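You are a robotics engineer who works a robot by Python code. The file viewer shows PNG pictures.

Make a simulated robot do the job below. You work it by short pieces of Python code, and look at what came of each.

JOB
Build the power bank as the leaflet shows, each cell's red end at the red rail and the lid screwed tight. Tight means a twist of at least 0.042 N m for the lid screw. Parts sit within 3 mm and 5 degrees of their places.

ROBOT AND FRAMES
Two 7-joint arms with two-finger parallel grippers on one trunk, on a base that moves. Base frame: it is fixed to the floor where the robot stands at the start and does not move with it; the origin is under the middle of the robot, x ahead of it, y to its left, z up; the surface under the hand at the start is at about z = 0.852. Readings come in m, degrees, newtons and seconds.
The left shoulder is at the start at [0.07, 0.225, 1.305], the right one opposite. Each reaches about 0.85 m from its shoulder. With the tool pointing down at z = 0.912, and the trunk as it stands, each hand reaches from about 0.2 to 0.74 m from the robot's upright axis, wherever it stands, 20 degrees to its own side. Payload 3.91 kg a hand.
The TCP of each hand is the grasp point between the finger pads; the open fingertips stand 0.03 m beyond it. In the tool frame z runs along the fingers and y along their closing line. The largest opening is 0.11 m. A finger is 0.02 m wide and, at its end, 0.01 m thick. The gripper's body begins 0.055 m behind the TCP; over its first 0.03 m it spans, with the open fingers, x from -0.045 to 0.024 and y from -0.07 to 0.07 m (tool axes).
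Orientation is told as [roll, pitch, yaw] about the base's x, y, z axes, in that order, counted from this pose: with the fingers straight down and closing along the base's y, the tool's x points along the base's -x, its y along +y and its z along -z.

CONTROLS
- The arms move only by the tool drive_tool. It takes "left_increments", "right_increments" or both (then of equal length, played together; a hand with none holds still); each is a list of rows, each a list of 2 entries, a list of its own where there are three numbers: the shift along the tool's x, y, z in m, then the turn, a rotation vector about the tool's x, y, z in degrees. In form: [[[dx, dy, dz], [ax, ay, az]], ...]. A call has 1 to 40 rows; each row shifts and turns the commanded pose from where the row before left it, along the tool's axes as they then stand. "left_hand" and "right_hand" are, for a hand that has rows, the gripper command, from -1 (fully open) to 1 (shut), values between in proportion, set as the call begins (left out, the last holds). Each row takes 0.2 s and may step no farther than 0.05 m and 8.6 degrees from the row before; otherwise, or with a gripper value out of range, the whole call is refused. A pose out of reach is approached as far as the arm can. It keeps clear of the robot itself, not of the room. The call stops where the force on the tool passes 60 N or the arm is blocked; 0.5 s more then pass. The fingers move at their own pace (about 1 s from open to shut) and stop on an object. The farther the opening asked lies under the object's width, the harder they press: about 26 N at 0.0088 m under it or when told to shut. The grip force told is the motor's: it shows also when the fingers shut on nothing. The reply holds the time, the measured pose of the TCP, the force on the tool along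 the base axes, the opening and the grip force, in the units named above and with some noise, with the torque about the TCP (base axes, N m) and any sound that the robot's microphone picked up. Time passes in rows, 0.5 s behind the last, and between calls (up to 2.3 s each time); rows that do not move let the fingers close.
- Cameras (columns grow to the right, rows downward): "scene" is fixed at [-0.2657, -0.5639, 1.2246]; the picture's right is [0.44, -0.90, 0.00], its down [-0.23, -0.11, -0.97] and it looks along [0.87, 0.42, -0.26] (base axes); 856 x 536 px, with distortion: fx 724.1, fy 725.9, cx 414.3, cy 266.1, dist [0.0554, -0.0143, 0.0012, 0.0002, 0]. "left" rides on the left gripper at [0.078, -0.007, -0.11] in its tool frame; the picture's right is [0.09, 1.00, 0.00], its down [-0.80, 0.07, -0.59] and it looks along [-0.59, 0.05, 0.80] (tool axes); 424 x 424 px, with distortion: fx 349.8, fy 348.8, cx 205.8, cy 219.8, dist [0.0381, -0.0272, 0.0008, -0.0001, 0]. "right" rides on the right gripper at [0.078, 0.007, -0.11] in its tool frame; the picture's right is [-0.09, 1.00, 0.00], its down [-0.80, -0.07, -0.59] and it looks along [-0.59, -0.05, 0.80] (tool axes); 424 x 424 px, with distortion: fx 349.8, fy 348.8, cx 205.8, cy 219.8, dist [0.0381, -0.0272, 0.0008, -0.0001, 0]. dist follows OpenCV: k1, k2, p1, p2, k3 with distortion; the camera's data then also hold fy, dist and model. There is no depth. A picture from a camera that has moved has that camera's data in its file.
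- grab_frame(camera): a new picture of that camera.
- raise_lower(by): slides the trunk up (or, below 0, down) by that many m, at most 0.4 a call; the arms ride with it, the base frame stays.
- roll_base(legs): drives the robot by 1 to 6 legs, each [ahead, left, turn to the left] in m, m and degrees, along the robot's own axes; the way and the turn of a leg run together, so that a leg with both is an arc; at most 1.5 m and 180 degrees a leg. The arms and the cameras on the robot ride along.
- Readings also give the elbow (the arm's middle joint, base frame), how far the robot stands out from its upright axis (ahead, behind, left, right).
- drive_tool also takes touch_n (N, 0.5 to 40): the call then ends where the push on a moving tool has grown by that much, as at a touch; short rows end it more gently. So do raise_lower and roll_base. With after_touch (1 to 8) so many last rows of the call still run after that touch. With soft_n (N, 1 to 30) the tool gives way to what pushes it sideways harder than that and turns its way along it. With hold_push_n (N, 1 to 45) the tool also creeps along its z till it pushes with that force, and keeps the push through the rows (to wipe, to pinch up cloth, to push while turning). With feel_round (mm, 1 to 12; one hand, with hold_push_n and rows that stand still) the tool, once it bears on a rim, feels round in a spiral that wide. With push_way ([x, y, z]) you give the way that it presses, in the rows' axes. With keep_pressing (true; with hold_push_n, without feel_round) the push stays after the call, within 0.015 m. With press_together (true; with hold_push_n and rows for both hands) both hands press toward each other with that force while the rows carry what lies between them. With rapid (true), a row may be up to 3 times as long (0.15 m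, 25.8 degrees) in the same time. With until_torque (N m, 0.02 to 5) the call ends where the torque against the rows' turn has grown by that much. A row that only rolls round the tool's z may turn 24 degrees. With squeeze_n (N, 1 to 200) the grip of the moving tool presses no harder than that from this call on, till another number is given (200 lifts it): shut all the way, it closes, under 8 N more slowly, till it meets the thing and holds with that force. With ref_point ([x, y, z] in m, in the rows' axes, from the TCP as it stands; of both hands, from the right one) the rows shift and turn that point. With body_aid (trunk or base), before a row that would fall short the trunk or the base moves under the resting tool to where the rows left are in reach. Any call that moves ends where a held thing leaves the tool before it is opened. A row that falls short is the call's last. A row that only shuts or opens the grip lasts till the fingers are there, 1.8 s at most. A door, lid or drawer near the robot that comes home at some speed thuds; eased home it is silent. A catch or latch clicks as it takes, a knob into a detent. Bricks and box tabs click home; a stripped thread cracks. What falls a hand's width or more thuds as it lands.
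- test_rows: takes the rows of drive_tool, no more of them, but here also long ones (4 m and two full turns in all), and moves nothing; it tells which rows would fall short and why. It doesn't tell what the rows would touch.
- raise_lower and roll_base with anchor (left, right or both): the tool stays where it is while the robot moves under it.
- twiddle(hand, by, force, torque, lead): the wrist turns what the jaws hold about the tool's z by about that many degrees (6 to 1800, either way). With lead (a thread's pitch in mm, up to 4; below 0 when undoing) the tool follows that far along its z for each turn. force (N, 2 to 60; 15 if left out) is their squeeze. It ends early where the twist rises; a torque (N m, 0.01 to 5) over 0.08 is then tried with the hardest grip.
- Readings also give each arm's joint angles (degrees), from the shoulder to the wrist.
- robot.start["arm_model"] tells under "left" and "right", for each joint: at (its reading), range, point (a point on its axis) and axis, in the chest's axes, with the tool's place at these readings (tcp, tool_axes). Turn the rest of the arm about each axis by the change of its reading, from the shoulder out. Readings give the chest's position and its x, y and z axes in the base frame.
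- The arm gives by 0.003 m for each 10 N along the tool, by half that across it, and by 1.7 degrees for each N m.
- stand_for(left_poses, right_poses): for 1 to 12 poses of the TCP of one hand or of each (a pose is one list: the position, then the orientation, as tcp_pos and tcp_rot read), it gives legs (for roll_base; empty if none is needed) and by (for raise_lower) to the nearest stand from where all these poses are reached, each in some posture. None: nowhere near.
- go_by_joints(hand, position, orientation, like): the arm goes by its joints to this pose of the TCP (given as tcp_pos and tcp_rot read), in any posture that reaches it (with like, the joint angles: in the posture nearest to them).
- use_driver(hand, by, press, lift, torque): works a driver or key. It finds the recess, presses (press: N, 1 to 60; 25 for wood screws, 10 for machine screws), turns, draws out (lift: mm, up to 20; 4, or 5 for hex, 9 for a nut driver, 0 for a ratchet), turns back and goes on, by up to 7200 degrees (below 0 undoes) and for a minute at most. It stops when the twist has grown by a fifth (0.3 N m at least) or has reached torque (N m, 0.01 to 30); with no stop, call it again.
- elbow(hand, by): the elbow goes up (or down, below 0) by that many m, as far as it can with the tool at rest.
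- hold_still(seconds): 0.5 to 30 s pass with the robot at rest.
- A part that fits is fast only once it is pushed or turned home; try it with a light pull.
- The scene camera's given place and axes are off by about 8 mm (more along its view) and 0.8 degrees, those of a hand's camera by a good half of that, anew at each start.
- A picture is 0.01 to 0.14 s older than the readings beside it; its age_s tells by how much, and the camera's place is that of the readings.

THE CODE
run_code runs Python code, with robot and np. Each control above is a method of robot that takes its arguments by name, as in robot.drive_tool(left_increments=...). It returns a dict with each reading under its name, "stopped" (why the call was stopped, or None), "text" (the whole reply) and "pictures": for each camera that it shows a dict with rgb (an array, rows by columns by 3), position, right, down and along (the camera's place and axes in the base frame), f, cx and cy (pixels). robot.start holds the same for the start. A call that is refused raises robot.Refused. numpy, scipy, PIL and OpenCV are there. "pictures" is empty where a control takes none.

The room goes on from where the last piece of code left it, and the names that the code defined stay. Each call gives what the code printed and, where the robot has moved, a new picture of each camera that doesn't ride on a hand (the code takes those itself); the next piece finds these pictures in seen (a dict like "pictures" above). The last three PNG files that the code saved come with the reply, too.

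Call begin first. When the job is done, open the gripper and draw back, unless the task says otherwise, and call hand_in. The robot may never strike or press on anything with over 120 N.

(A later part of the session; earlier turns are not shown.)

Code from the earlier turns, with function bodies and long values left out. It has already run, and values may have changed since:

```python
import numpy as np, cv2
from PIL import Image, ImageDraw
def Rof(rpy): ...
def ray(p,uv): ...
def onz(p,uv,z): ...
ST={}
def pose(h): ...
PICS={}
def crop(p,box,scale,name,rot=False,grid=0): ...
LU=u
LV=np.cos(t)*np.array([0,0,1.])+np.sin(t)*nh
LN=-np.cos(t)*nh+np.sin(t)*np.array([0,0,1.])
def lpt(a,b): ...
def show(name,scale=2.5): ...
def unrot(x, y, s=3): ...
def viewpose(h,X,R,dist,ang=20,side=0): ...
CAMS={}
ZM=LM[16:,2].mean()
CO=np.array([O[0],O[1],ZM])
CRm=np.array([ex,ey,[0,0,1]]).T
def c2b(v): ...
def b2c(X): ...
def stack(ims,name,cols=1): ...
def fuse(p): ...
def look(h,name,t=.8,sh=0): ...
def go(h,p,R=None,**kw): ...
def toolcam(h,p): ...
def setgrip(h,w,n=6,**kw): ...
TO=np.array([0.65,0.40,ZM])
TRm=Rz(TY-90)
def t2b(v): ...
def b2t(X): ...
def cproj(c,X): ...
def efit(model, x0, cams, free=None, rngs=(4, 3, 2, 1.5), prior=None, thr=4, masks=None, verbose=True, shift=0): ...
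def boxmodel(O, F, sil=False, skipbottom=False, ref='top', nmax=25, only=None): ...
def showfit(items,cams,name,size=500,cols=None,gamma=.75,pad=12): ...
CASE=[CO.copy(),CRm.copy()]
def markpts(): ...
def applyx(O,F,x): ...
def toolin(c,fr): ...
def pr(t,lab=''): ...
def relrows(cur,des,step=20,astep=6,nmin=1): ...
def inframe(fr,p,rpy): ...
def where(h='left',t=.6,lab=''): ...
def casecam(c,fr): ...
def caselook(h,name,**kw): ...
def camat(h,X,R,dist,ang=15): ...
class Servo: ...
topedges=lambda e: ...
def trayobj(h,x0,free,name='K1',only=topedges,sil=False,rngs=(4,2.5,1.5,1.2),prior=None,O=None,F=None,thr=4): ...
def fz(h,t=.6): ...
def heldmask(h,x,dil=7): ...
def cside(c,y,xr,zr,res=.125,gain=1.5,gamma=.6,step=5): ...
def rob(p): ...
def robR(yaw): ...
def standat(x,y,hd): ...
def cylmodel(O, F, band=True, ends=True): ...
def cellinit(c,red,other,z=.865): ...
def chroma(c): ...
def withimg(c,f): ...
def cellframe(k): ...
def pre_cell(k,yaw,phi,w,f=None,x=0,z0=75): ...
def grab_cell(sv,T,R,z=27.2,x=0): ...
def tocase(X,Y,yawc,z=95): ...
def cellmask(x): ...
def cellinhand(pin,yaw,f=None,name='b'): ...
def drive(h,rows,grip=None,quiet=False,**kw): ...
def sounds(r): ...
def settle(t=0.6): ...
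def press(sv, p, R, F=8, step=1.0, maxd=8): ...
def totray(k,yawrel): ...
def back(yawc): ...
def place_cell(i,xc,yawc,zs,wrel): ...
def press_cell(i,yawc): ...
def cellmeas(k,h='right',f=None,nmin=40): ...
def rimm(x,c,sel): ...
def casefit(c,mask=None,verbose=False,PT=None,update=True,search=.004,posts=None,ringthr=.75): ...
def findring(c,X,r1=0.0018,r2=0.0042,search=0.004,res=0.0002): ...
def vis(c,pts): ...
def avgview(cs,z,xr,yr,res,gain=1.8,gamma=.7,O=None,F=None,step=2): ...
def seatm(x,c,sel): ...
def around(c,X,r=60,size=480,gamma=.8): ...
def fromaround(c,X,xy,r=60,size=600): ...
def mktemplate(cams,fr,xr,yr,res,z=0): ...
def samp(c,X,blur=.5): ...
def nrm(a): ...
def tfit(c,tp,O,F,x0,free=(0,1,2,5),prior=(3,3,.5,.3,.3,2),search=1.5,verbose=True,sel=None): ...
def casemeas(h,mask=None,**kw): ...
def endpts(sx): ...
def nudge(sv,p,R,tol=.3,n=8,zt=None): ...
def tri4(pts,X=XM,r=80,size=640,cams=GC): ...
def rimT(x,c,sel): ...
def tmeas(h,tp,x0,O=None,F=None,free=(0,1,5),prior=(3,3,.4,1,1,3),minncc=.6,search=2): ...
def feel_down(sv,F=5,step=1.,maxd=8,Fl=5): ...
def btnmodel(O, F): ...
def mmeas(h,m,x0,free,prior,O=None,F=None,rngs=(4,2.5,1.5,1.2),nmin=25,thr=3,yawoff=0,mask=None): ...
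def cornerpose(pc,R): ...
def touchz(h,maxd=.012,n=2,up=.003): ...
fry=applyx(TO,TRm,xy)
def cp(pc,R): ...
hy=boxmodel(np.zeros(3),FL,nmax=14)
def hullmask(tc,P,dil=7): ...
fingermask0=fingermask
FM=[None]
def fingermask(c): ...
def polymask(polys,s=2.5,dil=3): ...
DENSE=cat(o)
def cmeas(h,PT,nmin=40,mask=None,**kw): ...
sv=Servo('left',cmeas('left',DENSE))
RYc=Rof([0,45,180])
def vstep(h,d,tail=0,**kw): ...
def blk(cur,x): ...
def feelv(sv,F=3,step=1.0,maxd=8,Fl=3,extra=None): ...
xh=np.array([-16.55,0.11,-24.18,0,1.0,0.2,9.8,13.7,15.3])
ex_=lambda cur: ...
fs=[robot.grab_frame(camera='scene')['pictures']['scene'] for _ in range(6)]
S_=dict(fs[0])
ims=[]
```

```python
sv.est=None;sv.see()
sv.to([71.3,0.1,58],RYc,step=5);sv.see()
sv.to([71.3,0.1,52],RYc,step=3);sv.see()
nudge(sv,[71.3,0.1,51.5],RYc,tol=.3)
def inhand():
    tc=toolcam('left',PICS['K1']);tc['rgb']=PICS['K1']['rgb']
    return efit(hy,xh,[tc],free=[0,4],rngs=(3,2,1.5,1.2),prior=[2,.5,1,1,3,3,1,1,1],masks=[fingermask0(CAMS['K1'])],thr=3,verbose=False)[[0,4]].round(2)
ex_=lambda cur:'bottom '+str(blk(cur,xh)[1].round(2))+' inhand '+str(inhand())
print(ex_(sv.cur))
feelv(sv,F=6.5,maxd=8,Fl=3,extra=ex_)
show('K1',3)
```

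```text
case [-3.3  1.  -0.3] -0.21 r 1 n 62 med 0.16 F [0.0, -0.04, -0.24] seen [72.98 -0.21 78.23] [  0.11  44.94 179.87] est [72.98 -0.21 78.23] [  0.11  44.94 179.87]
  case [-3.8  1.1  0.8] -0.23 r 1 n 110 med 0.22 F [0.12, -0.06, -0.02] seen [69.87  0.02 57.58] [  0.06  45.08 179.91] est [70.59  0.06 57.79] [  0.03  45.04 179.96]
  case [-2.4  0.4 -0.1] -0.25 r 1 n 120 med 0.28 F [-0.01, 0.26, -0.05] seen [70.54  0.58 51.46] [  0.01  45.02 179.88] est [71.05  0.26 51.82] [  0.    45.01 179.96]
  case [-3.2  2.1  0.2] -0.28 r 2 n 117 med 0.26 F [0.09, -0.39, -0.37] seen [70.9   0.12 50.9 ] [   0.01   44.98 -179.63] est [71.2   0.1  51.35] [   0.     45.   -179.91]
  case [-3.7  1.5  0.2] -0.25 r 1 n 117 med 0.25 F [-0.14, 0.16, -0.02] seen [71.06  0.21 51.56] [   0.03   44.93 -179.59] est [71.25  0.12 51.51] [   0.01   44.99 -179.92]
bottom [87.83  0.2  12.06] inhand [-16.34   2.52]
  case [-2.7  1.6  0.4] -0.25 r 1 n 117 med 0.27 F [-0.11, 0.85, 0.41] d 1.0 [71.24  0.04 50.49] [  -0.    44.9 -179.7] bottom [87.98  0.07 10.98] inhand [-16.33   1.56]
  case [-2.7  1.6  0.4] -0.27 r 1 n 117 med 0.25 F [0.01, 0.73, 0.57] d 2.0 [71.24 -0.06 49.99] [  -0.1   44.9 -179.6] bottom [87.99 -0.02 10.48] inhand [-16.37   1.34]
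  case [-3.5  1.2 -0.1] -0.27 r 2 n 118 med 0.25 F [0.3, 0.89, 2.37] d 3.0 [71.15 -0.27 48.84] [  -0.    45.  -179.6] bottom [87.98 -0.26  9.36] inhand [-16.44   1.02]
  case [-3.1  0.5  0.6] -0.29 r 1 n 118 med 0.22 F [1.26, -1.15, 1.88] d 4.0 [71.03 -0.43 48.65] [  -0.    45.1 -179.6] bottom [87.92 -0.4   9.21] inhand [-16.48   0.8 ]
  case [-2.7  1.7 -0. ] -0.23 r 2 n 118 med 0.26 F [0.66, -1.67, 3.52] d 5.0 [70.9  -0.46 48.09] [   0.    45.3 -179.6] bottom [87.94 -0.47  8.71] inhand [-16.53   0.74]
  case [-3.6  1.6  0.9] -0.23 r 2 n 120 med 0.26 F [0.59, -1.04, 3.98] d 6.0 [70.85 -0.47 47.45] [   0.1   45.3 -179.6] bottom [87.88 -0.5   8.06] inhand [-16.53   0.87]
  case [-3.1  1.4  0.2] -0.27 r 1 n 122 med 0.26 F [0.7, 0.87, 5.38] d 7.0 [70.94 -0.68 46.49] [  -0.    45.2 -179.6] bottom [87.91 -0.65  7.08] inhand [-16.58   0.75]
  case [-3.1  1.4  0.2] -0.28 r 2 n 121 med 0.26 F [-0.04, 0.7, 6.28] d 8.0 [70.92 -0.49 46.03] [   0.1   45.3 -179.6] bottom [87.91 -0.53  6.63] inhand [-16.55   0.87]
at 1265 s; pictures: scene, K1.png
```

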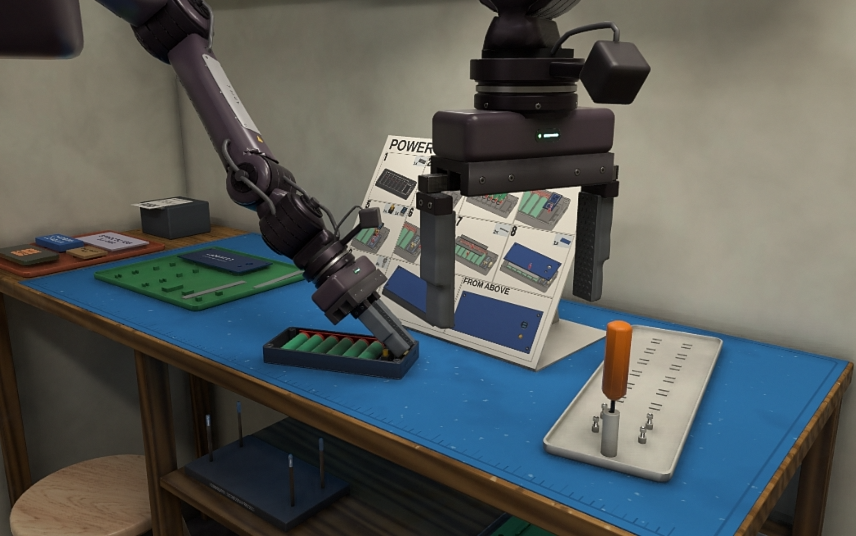

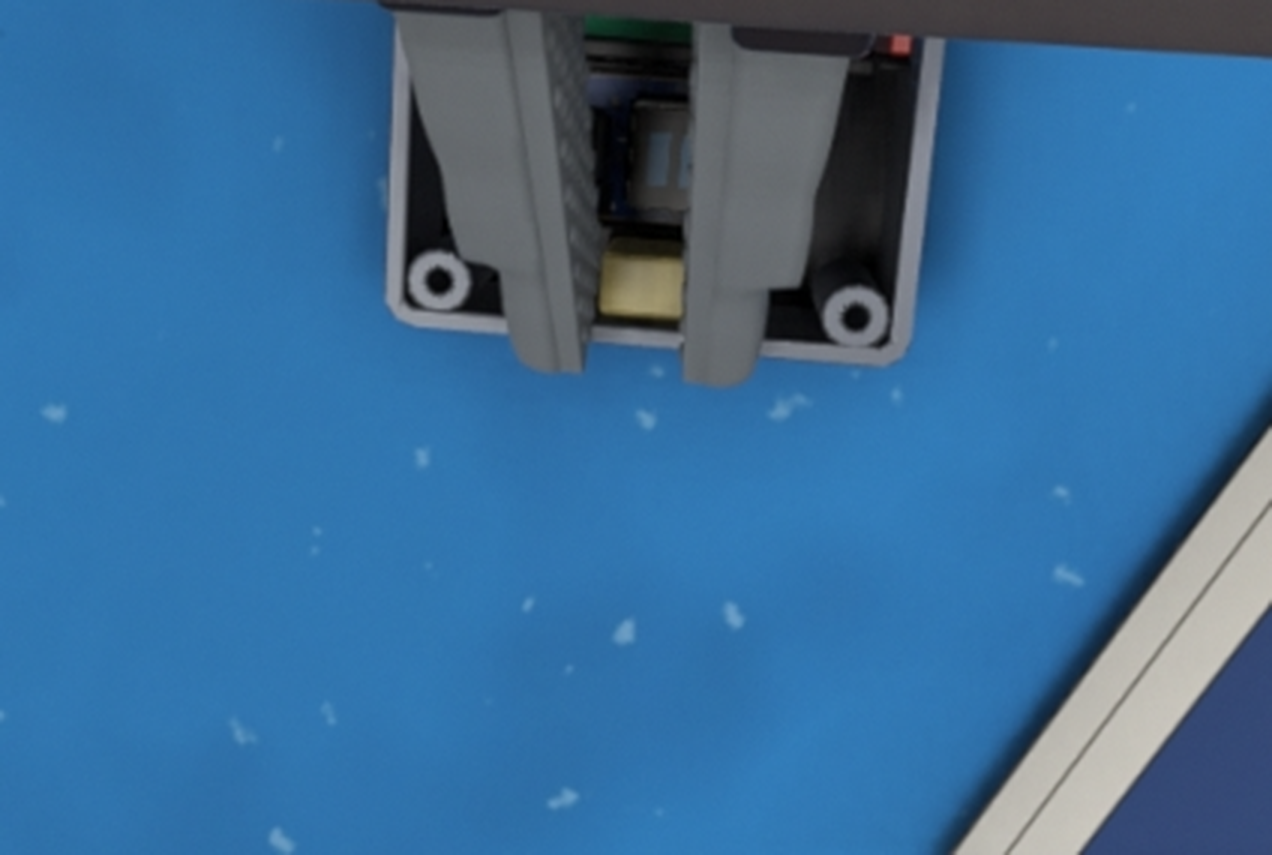

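```python
for i in range(6):
    f=feelv(sv,F=99,maxd=1,Fl=3,extra=ex_)
    if f[2]>12.5 or np.hypot(*f[:2])>3.5 or sv.cur[0][2]<42.9: break
show('K1',3)
```

```text
>> ['heard: snap']
  case [-4.2  0.2 -0. ] -0.24 r 2 n 123 med 0.3 F [0.0, 0.03, 4.47] d 1.0 [71.   -0.19 43.98] [   0.2   45.2 -179.5] bottom [87.95 -0.3   4.56] inhand [-16.58   0.75]
  case [-2.8  0.6 -0.3] -0.2 r 2 n 126 med 0.31 F [-0.51, 0.48, 5.53] d 1.0 [71.04 -0.07 42.72] [   0.1   45.2 -179.6] bottom [87.99 -0.14  3.3 ] inhand [-16.58   1.78]
at 1267 s; pictures: scene, K1.png
```

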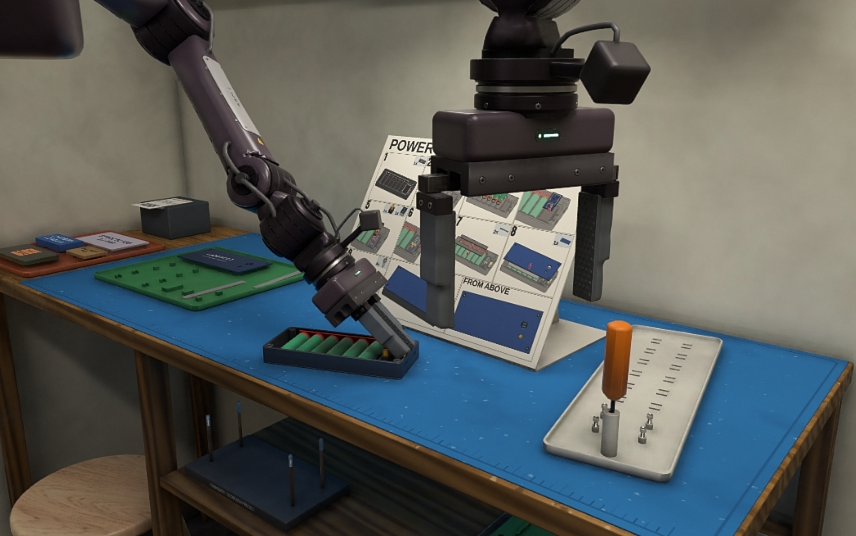

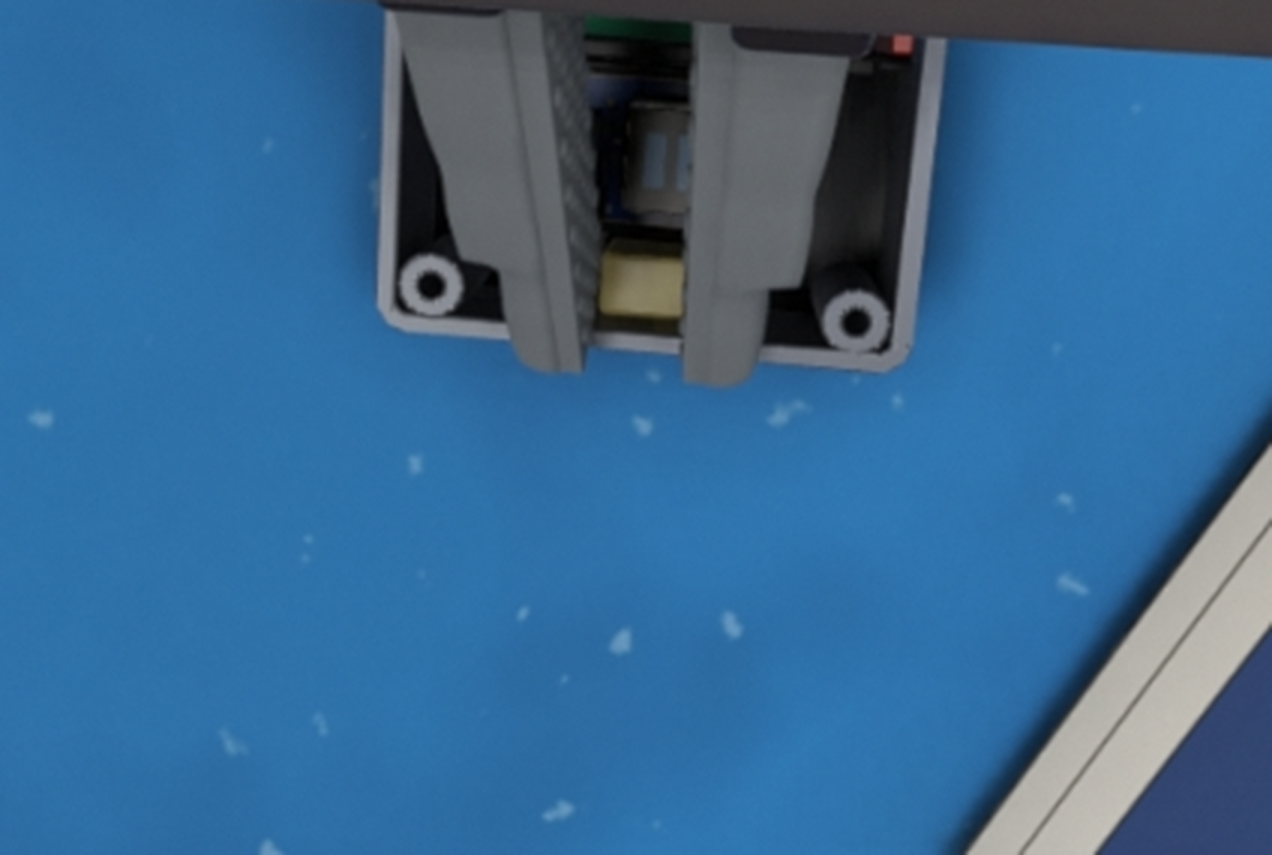

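```python
for i in range(4):
    vstep('left',[0,0,1.0]);f=fz('left');print(f,ST['left_tcp_pos'])
    if f[2]<1.0: break
cur=sv.meas();print(cur[0].round(2))
setgrip('left',0.020,n=6)
vstep('left',[0,0,6]);print(fz('left'))
vstep('left',[0,0,30]);
FM[0]=None
setgrip('left',0.06,n=4)
c=look('left','K1',sh=3)
```

```text
[-0.51 -0.7   2.81] [0.4992, -0.1589, 0.8941]
[-1.33 -1.08  0.28] [0.4993, -0.1589, 0.8942]
  case [-2.5  0.6  0. ] -0.1 r 2 n 126 med 0.33 F [-1.4, -0.5, -0.88] [71.15 -0.04 42.84]
left p=[ 0.4996 -0.1592  0.8944] rot=[0.0, 45.2, 98.4] F=[0.0, -0.2, 0.3] T=[-0.03, -0.01, -0.01] open=0.0198 gf=0.0 j=[62.0, 36.4, -123.5, 90.5, 9.5, -19.2, -103.3]
[0.2  0.03 0.28]
left p=[ 0.5006 -0.1567  0.9306] rot=[0.0, 45.2, 98.5] F=[1.0, -0.7, 0.5] T=[0.02, -0.01, 0.01] open=0.0602 gf=0.1 j=[67.3, 39.7, -124.1, 97.7, 6.4, -21.6, -101.7]
at 1276 s; pictures: scene, K1.png
```

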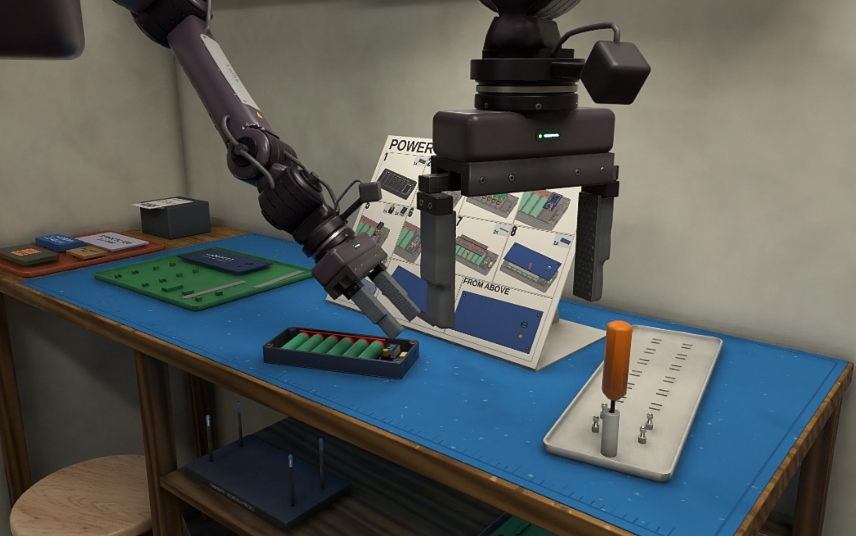

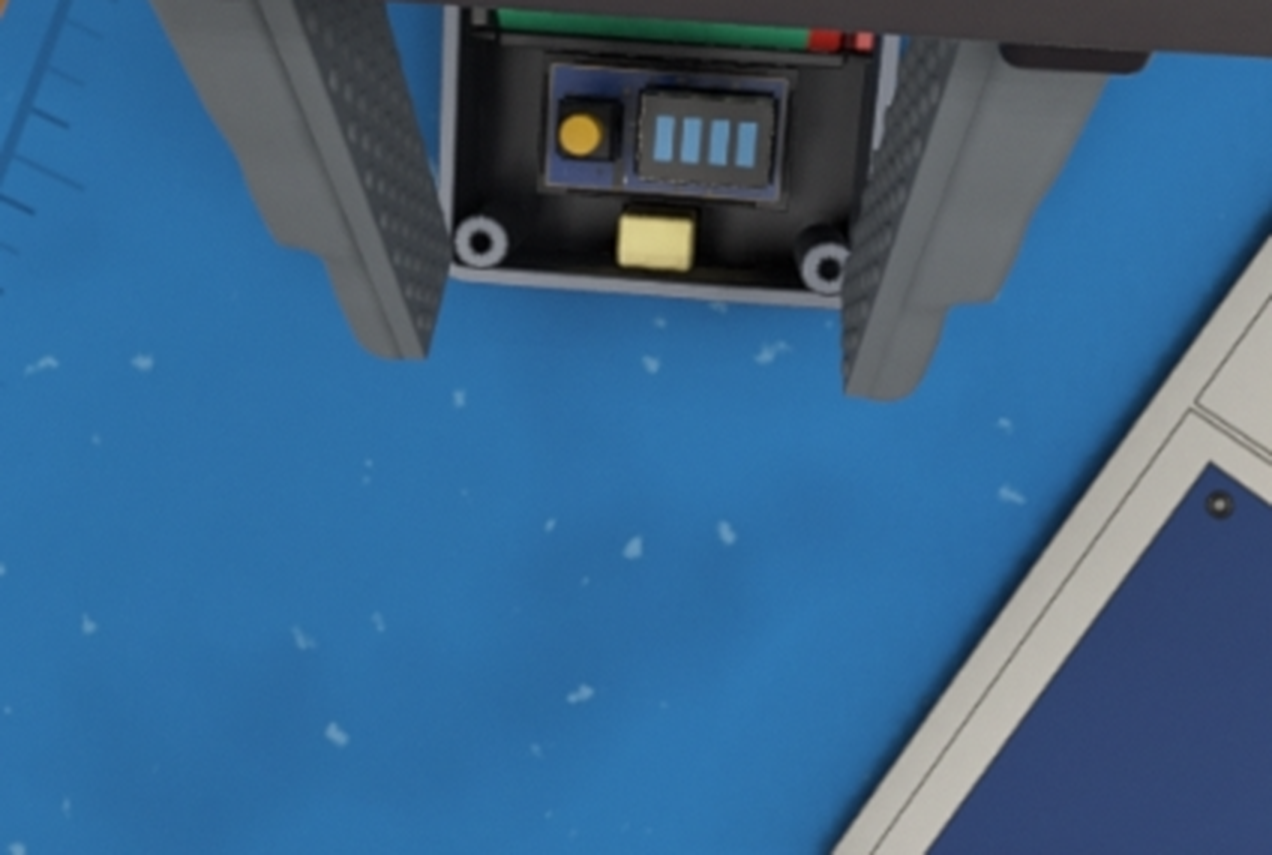

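```python
CAMS['YB0']=CAMS['K1']
setgrip('left',0.11,n=3,quiet=True)
go('left',*inframe(CASE,[60,0,105],[0,45,180]),quiet=True)
Xb=CASE[0]+CASE[1]@np.array([80,0,15])/1000
R_=CASE[1]@Rof([0,0,180]);p_=viewpose('left',Xb,R_,0.2,30);print(p_)
go('left',p_,R_,quiet=True);c=look('left','YB1',sh=2)
R_=CASE[1]@Rof([0,0,-90]);p_=viewpose('left',Xb,R_,0.2,25);print(p_)
go('left',p_,R_,quiet=True);c=look('left','YB2',sh=2)
cs=[]
for n_ in('YB0','YB1','YB2'):
    fr=casefit(CAMS[n_],verbose=True,update=n_!='YB0',PT=DENSE);cs.append(casecam(CAMS[n_],fr))
mb_=boxmodel(CO,CRm)
x_=efit(mb_,[88,0,18.5,0,0,0,10,14,16],cs,free=[0,1,2,3,4,5],rngs=(3,2,1.5,1.2),prior=[2,2,3,3,3,3,1,1,1])
showfit([(mb_,x_)],cs,'a',size=500)
```

```text
[ 0.4961 -0.1894  0.9304]
[ 0.5073 -0.1725  0.9384]
case [-3.46  1.44  0.05] [-0.    0.   -0.03] n 121 med 0.29 rings [] [-0.99  0.83 -0.06 -0.    0.    0.07]
case [-4.12  0.92  0.08] [ 0.   -0.01 -0.03] n 168 med 0.14 rings [1, 3] [-0.03 -0.06 -0.02  0.   -0.01  0.09]
case [-3.03  1.84  1.06] [-0.02 -0.01 -0.13] n 168 med 0.2 rings [1, 3] [ 0.01  0.26  0.64 -0.02 -0.01 -0.01]
efit [87.79 -0.08 17.39 -2.3  -0.36 -1.29 10.   14.   16.  ] n 155 med px 0.41
at 1285 s; pictures: scene, YB1.png, YB2.png, a.png
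```

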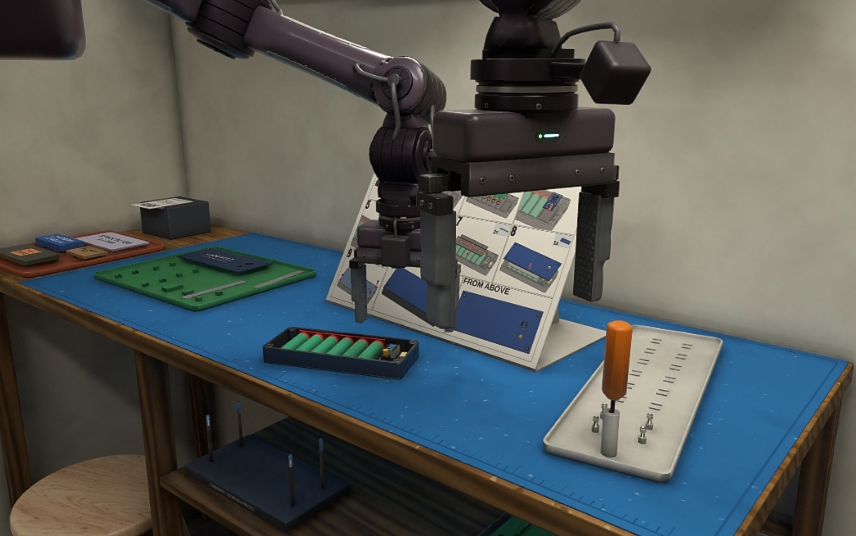

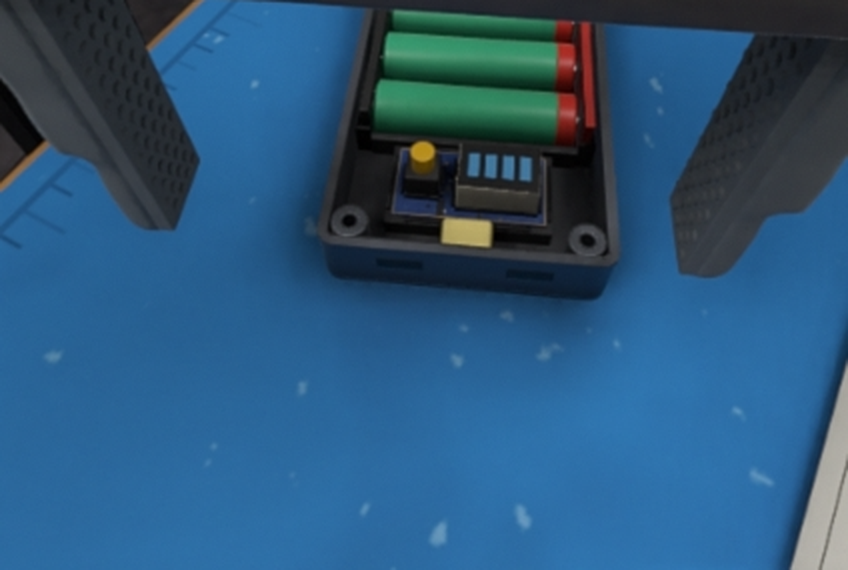

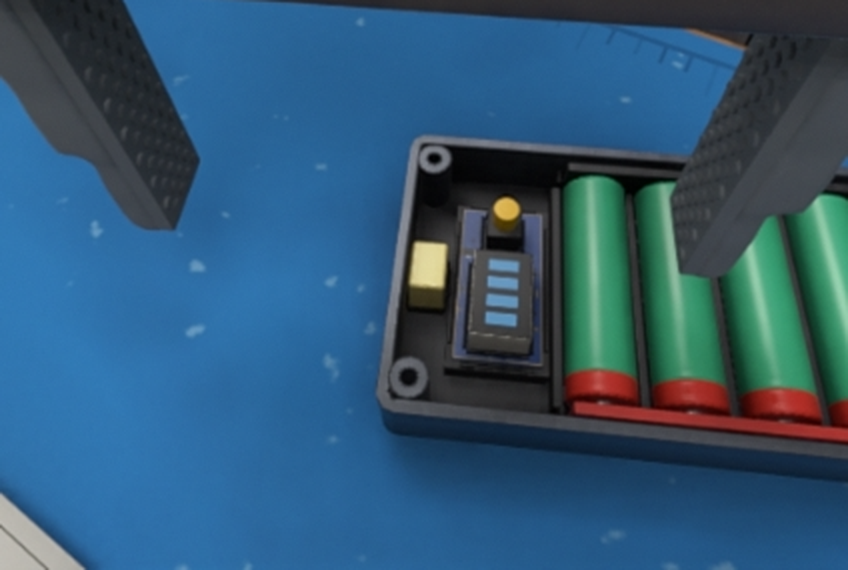

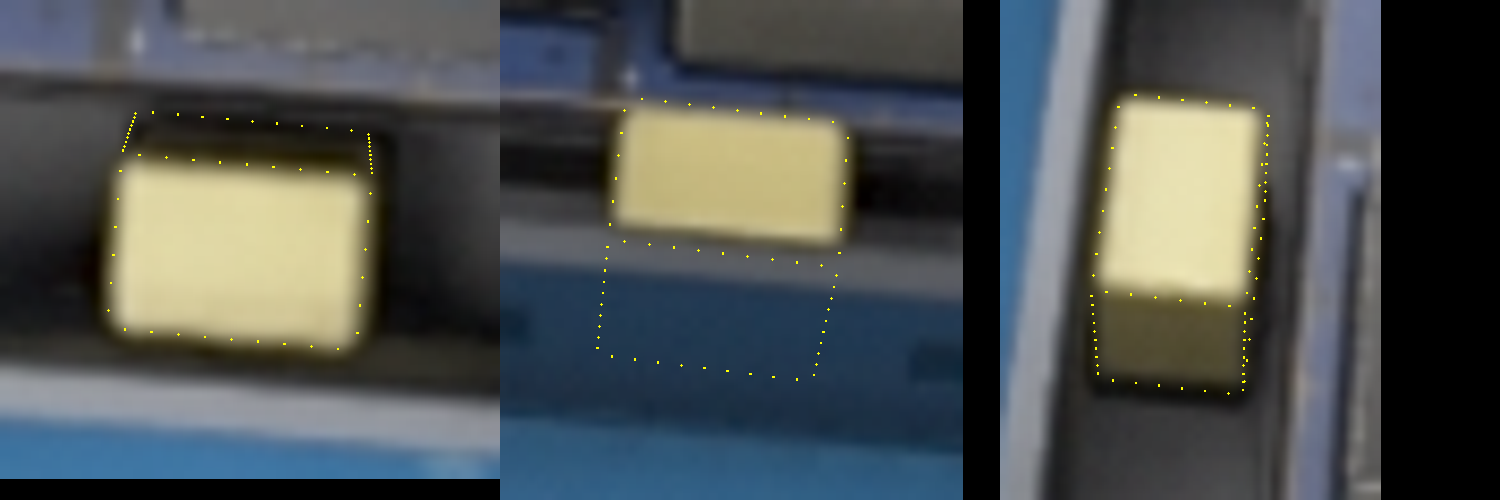

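```python
print(lpt(0,0),lpt(1,0),lpt(0,1),LU,LV,LN)
LO=lpt(0,0)
def lcoord(c,uv):
    d=ray(c,uv);o=np.array(c['position']);t=((LO-o)@LN)/(d@LN);X=o+d*t[:,None]
    return np.c_[(X-LO)@LU,(X-LO)@LV]*1000
LC={}
for n_ in [f'P7_{i}' for i in range(6)]+[f'P8_{i}' for i in range(6)]+['L7','L8','L11','L9','L10']:
    LC[n_]=fuse(PICS[n_]);c_=LC[n_];print(n_,lcoord(c_,[[212,130]]).round(0),round((c_['position']-LO)@LN*1000),end=' | ')
stack([Image.fromarray(PICS[n_]['rgb']).crop((0,0,424,290)).resize((594,406),Image.LANCZOS).rotate(180) for n_ in [f'P7_{i}' for i in range(6)]+[f'P8_{i}' for i in range(6)]],'a',3)
```

```text
[0.6865 0.0683 0.852 ] [ 0.3829 -0.8845  0.852 ] [ 1.1338 -0.0742  1.7349] [-0.3036 -0.9528  0.    ] [ 0.4473 -0.1425  0.8829] [-0.8413  0.268   0.4695]
P7_0 [[260. 144.]] 192 | P7_1 [[254. 142.]] 195 | P7_2 [[259. 137.]] 193 | P7_3 [[256. 142.]] 193 | P7_4 [[259. 142.]] 193 | P7_5 [[261. 145.]] 193 | P8_0 [[351. 147.]] 193 | P8_1 [[349. 146.]] 194 | P8_2 [[354. 143.]] 194 | P8_3 [[352. 138.]] 193 | P8_4 [[360. 148.]] 194 | P8_5 [[353. 146.]] 194 | L7 [[259. 154.]] 203 | L8 [[356. 153.]] 203 | L11 [[331.  68.]] 200 | L9 [[56. 68.]] 201 | L10 [[172.  66.]] 205 |
at 1285 s; pictures: a.png
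```

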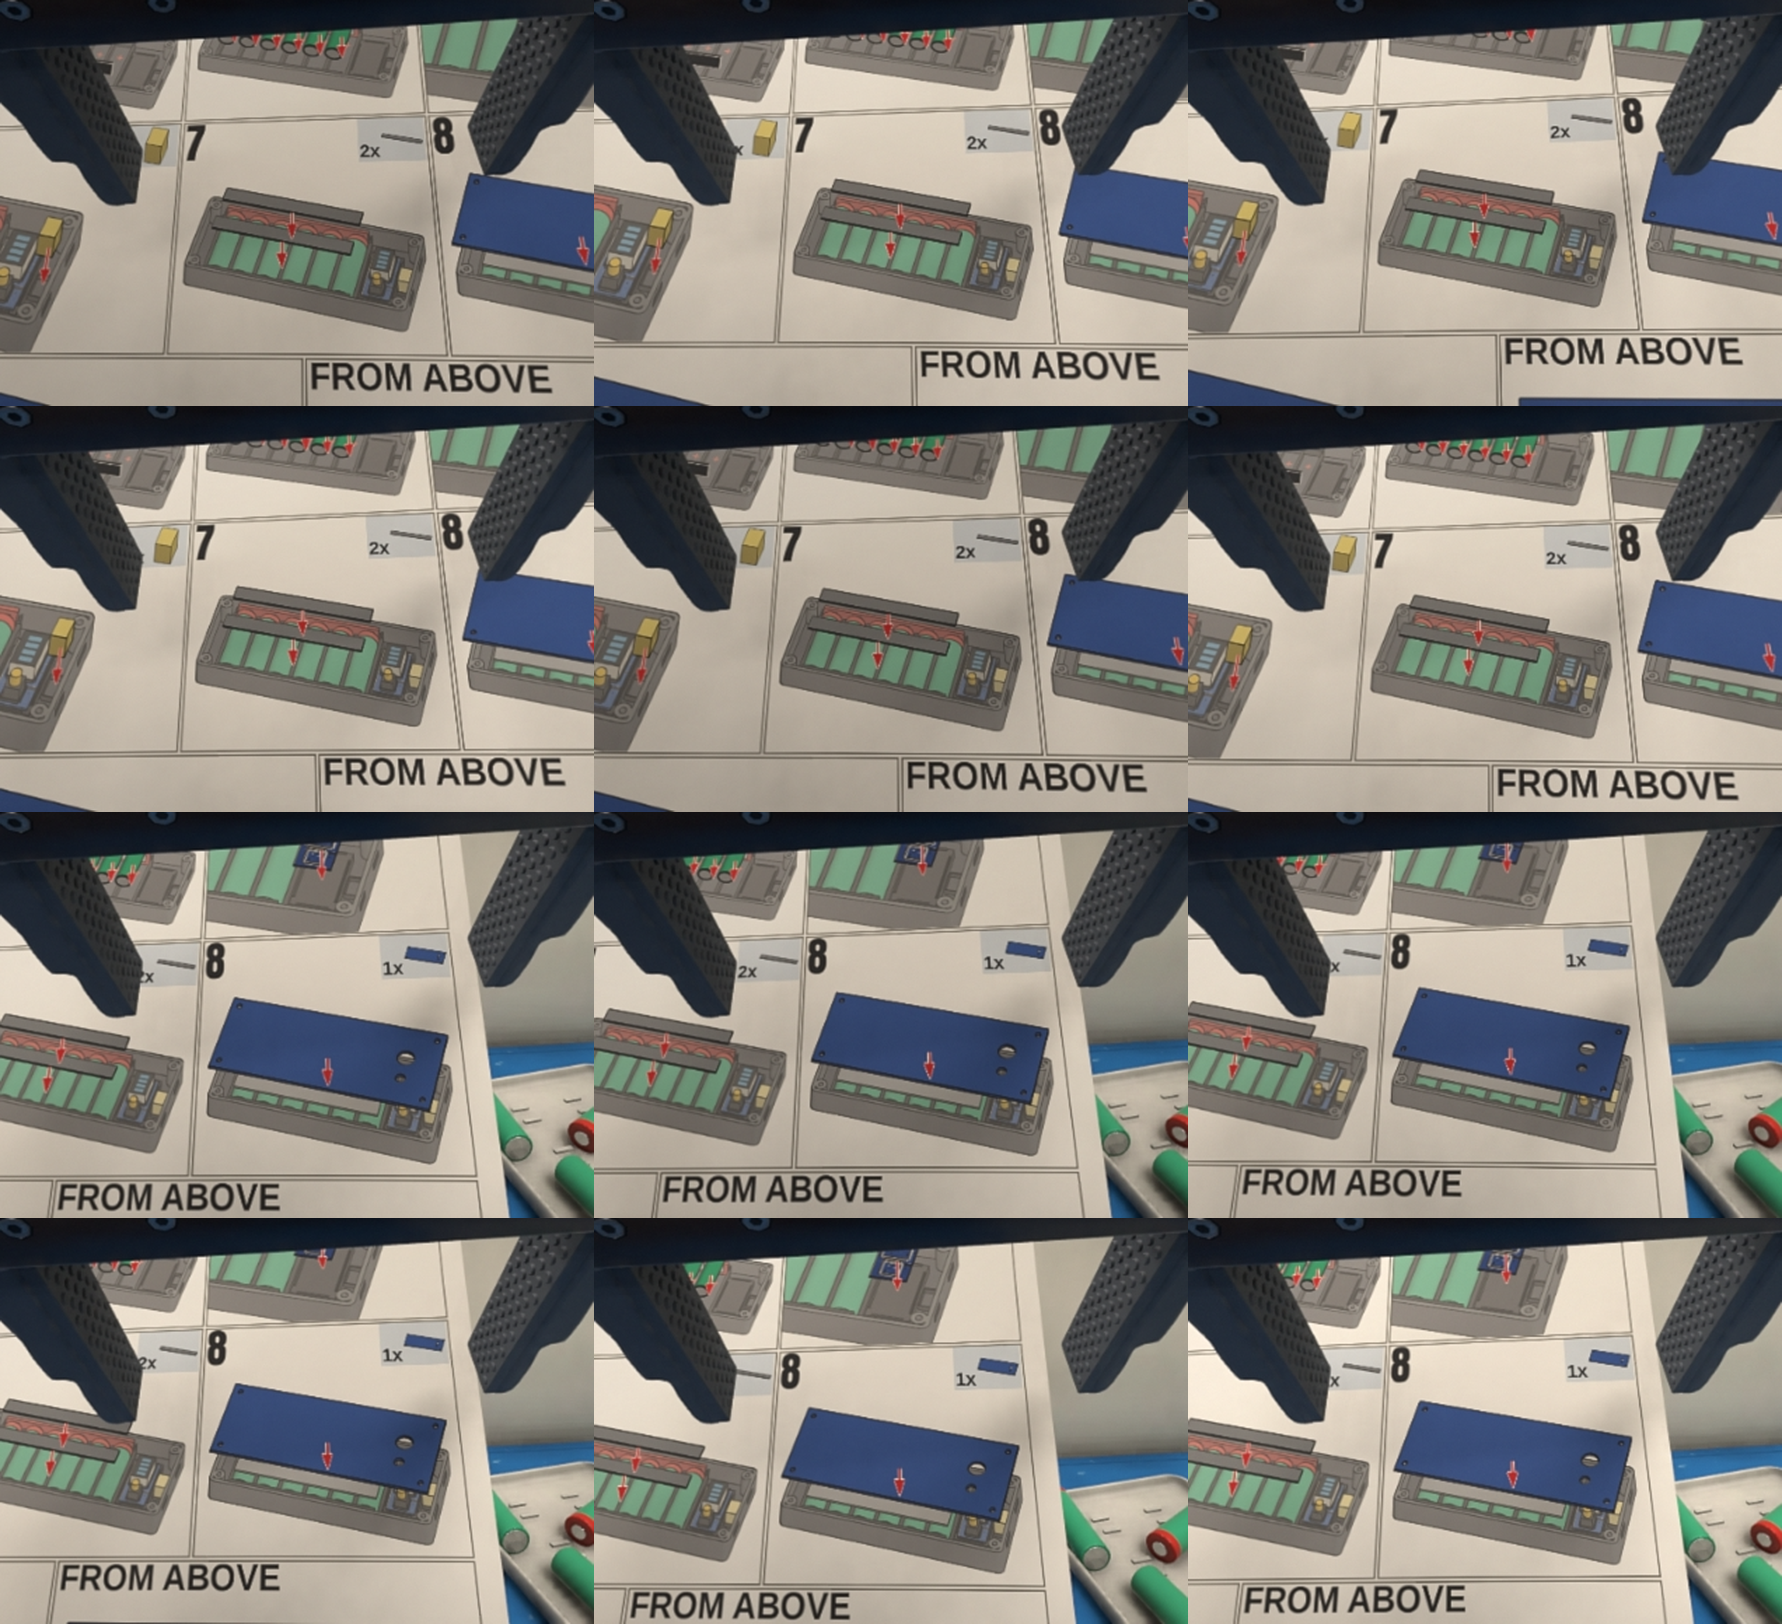

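```python
def lrect(c,ar,br,res):
    ga=np.arange(ar[0],ar[1],res);gb=np.arange(br[1],br[0],-res)
    A,B=np.meshgrid(ga,gb);X=LO+(A[...,None]*LU+B[...,None]*LV)/1000
    uv=cproj(c,X.reshape(-1,3)).reshape(*A.shape,2).astype(np.float32)
    return cv2.remap(c['rgb'].astype(np.float32),uv[...,0],uv[...,1],cv2.INTER_LANCZOS4,borderMode=cv2.BORDER_REPLICATE)
def lavg(names,ar,br,res=.0625):
    ims=[lrect(LC[n],ar,br,res) for n in names];ref=ims[0];out=[ref]
    g=lambda a:cv2.GaussianBlur(a.mean(2),(0,0),3)
    for im in ims[1:]:
        sh,_=cv2.phaseCorrelate(g(ref)-cv2.GaussianBlur(ref.mean(2),(0,0),20),g(im)-cv2.GaussianBlur(im.mean(2),(0,0),20))
        W=np.array([[1,0,sh[0]],[0,1,sh[1]],[0,0,1]],np.float32)
        cc,W=cv2.findTransformECC(g(ref),g(im),W,cv2.MOTION_HOMOGRAPHY,(3,80,1e-6),None,5)
        w=cv2.warpPerspective(im,W,ref.shape[1::-1],flags=cv2.INTER_CUBIC|cv2.WARP_INVERSE_MAP,borderMode=cv2.BORDER_REPLICATE)
        out.append(w*ref.mean()/w.mean());print(round(cc,3),end=' ')
    a=np.mean(out,0);a=a+1.2*(a-cv2.GaussianBlur(a,(0,0),7))
    return a
A7=lavg([f'P7_{i}' for i in range(6)],(208,313),(100,170));A8=lavg([f'P8_{i}' for i in range(6)],(308,413),(100,175))
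for a,n_ in((A7,'a'),(A8,'b')): Image.fromarray(np.clip(a*1.35,0,255).astype(np.uint8)).save(n_+'.png')
```

```text
0.995 0.994 0.996 0.997 0.998 0.998 0.997 0.995 0.996 0.997
at 1285 s; pictures: a.png, b.png
```

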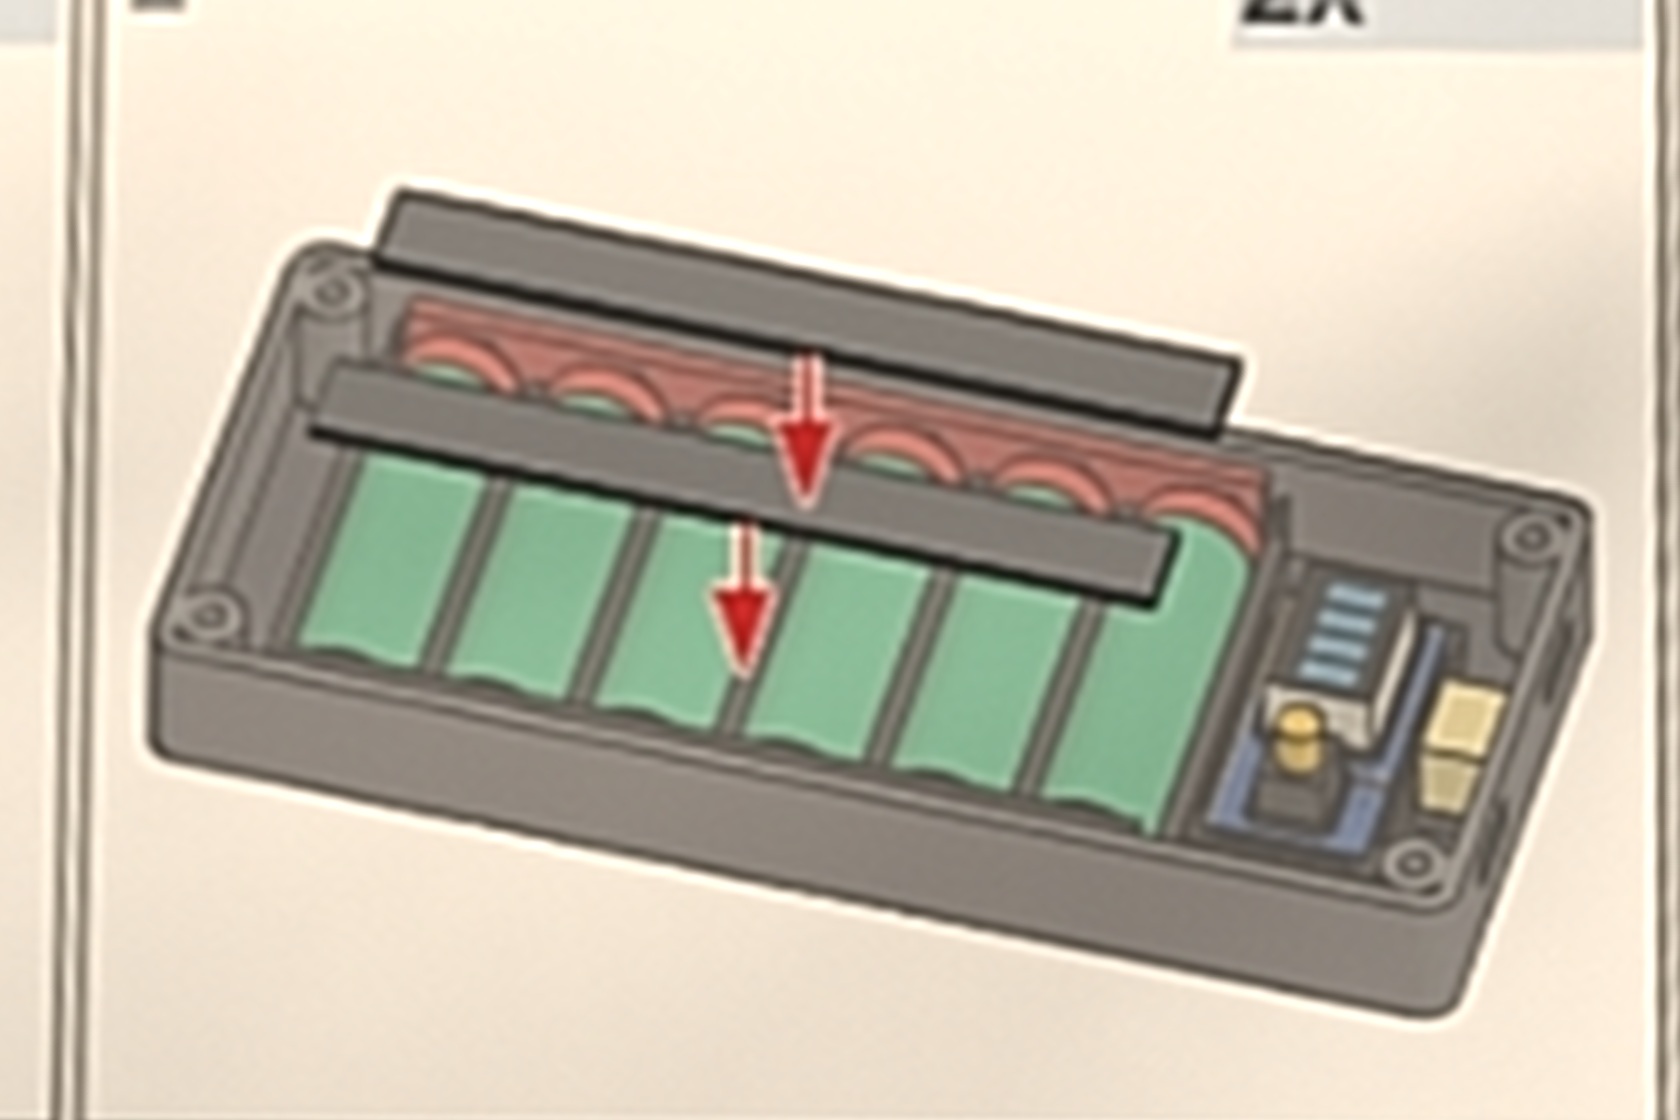

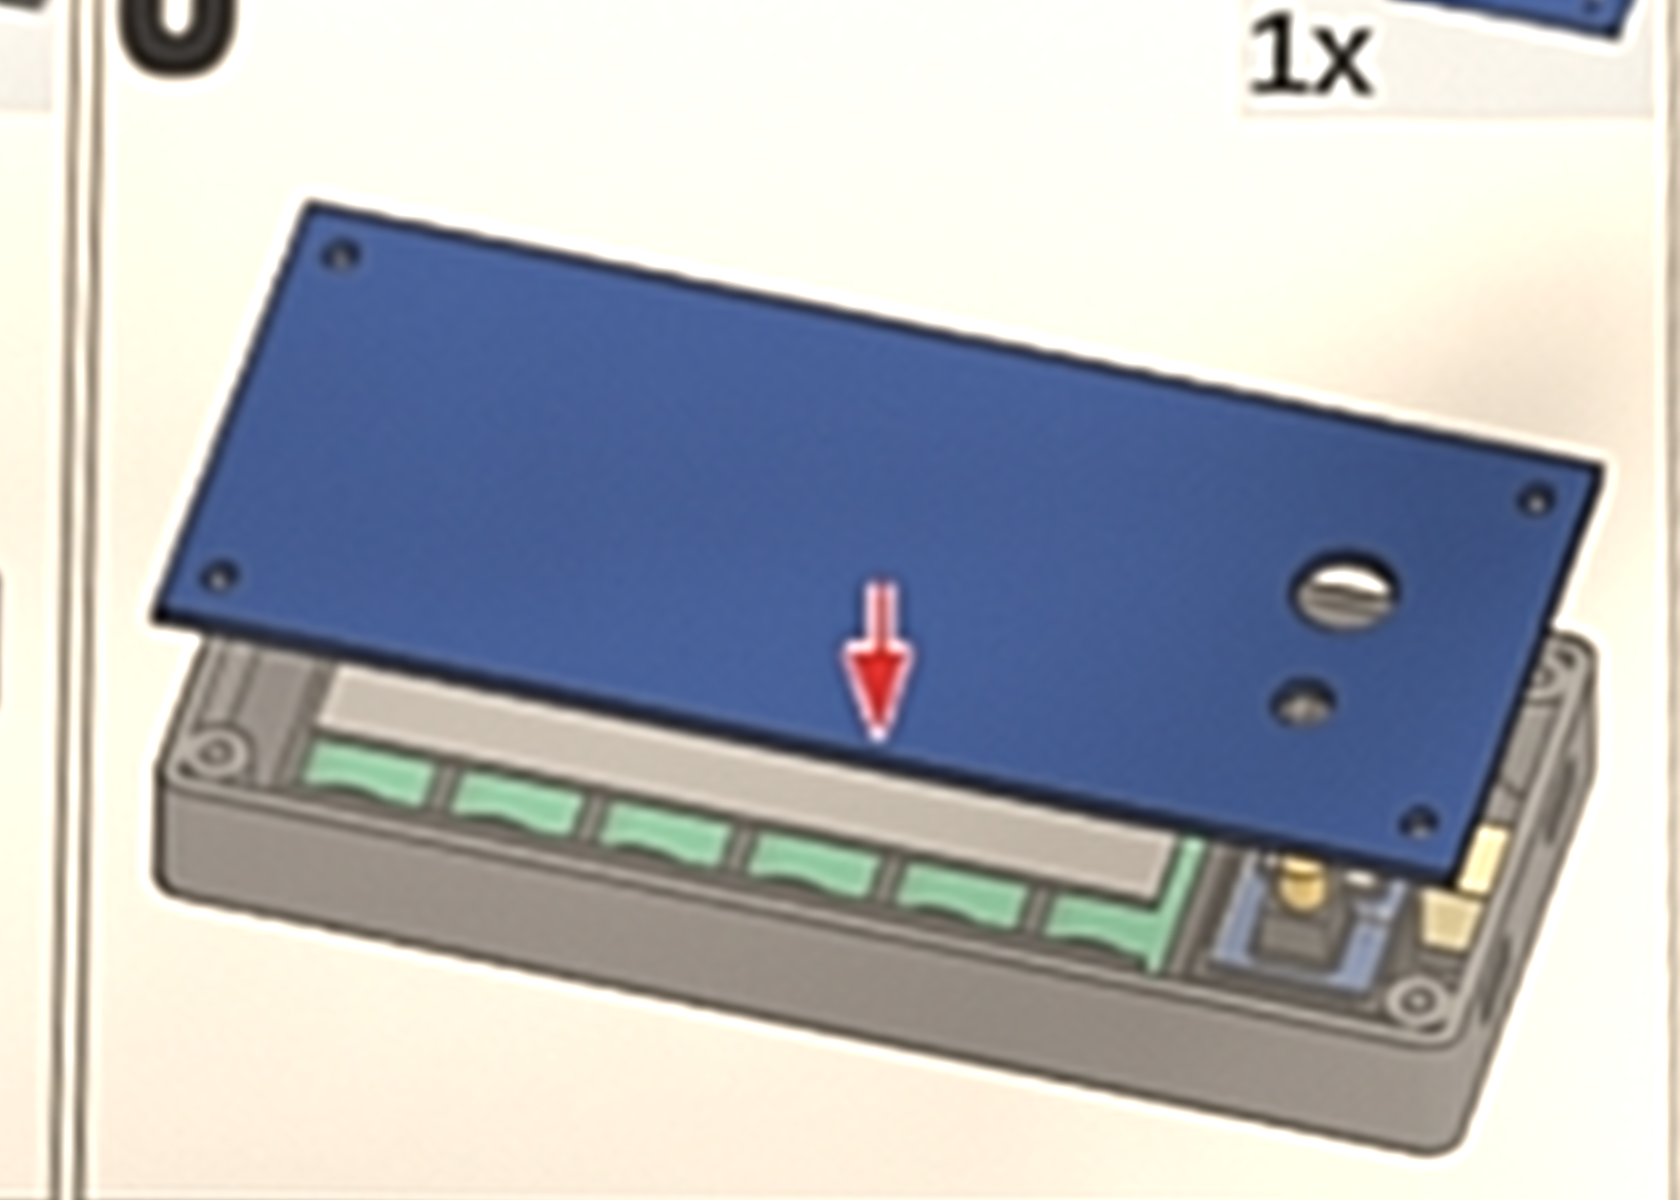

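```python
c=CAMS['ST0']
def sinit(c,pts,s=2,z=ZM+.006):
    P=b2t(np.array([onz(c,unrot(x,y,s),z) for x,y in pts])) if False else np.array([b2t(onz(c,unrot(x,y,s),z)) for x,y in pts])
    a=(P[0]+P[1])/2;b=(P[2]+P[3])/2;d=b-a
    return np.array([*((a+b)/2)[:2],6,0,0,np.degrees(np.arctan2(d[1],d[0])),np.linalg.norm(d),np.linalg.norm(P[0]-P[1]),2])
S1=sinit(c,[(424,344),(447,365),(671,137),(691,162)]);S2=sinit(c,[(182,459),(207,478),(366,240),(392,258)])
print(S1.round(1),S2.round(1),t2b(S1[:3]),t2b(S2[:3]))
ms=boxmodel(TO,TRm,only=topedges)
S1=efit(ms,S1,[c],free=[0,1,5,6,7],rngs=(3,2,1.5),masks=[fingermask(c)]);S2=efit(ms,S2,[c],free=[0,1,5,6,7],rngs=(3,2,1.5),masks=[fingermask(c)])
for S_ in(S1,S2): print('base yaw of strip',S_[5]-103.8,t2b(S_[:3]))
print(pose('left')[0],ST['left_tcp_rot'],ST['left_joint angles'])
```

```text
[122.4  33.7   6.    0.    0.  -89.9 125.8  12.7   2. ] [160.5 145.5   6.    0.    0.  -81.6 124.9  13.2   2. ] [0.6535 0.2731 0.8581] [0.7531 0.2094 0.8581]
efit [122.82  33.84   6.     0.     0.   -89.95 125.71  13.93   2.  ] n 68 med px 0.04
efit [160.97 145.46   6.     0.     0.   -81.61 125.27  13.83   2.  ] n 58 med px 0.04
base yaw of strip -193.74559681155586 [0.6536 0.2726 0.8581]
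base yaw of strip -185.40704166166844 [0.7529 0.209  0.8581]
[ 0.5082 -0.1727  0.9386] [0.1, -0.1, -171.3] [66.2, 15.1, -94.8, 69.3, -70.9, -17.6, 7.0]
at 1285 s; pictures: none, as the robot has not moved
```

```python
go('left',[0.52,-0.10,0.99],Rof([0,0,-171]),quiet=True)
go('left',[0.60,0.18,0.99],Rof([0,0,-190]),quiet=True)
X1_=t2b(S1[:3]);X2_=t2b(S2[:3]);Xm=(X1_+X2_)/2
SV=[]
for i,(X_,yaw,dist,ang) in enumerate([(X1_,-193.7,.22,20),(X2_,-185.4,.22,20),(X2_,-100,.21,28),(X1_,-104,.21,28)]):
    R_=Rof([0,0,yaw]);p_=viewpose('left',X_,R_,dist,ang);print(p_)
    go('left',p_,R_,quiet=True);SV.append(look('left',f'SV{i}'))
stack([Image.fromarray(c['rgb']).crop((0,0,424,290)).resize((848,580),Image.LANCZOS).rotate(180) for c in SV],'a',2)
```

```text
[0.6492 0.2665 0.9548]
[0.7495 0.2023 0.9548]
[0.7633 0.228  0.9335]
[0.6653 0.2909 0.9335]
at 1298 s; pictures: scene, a.png
```

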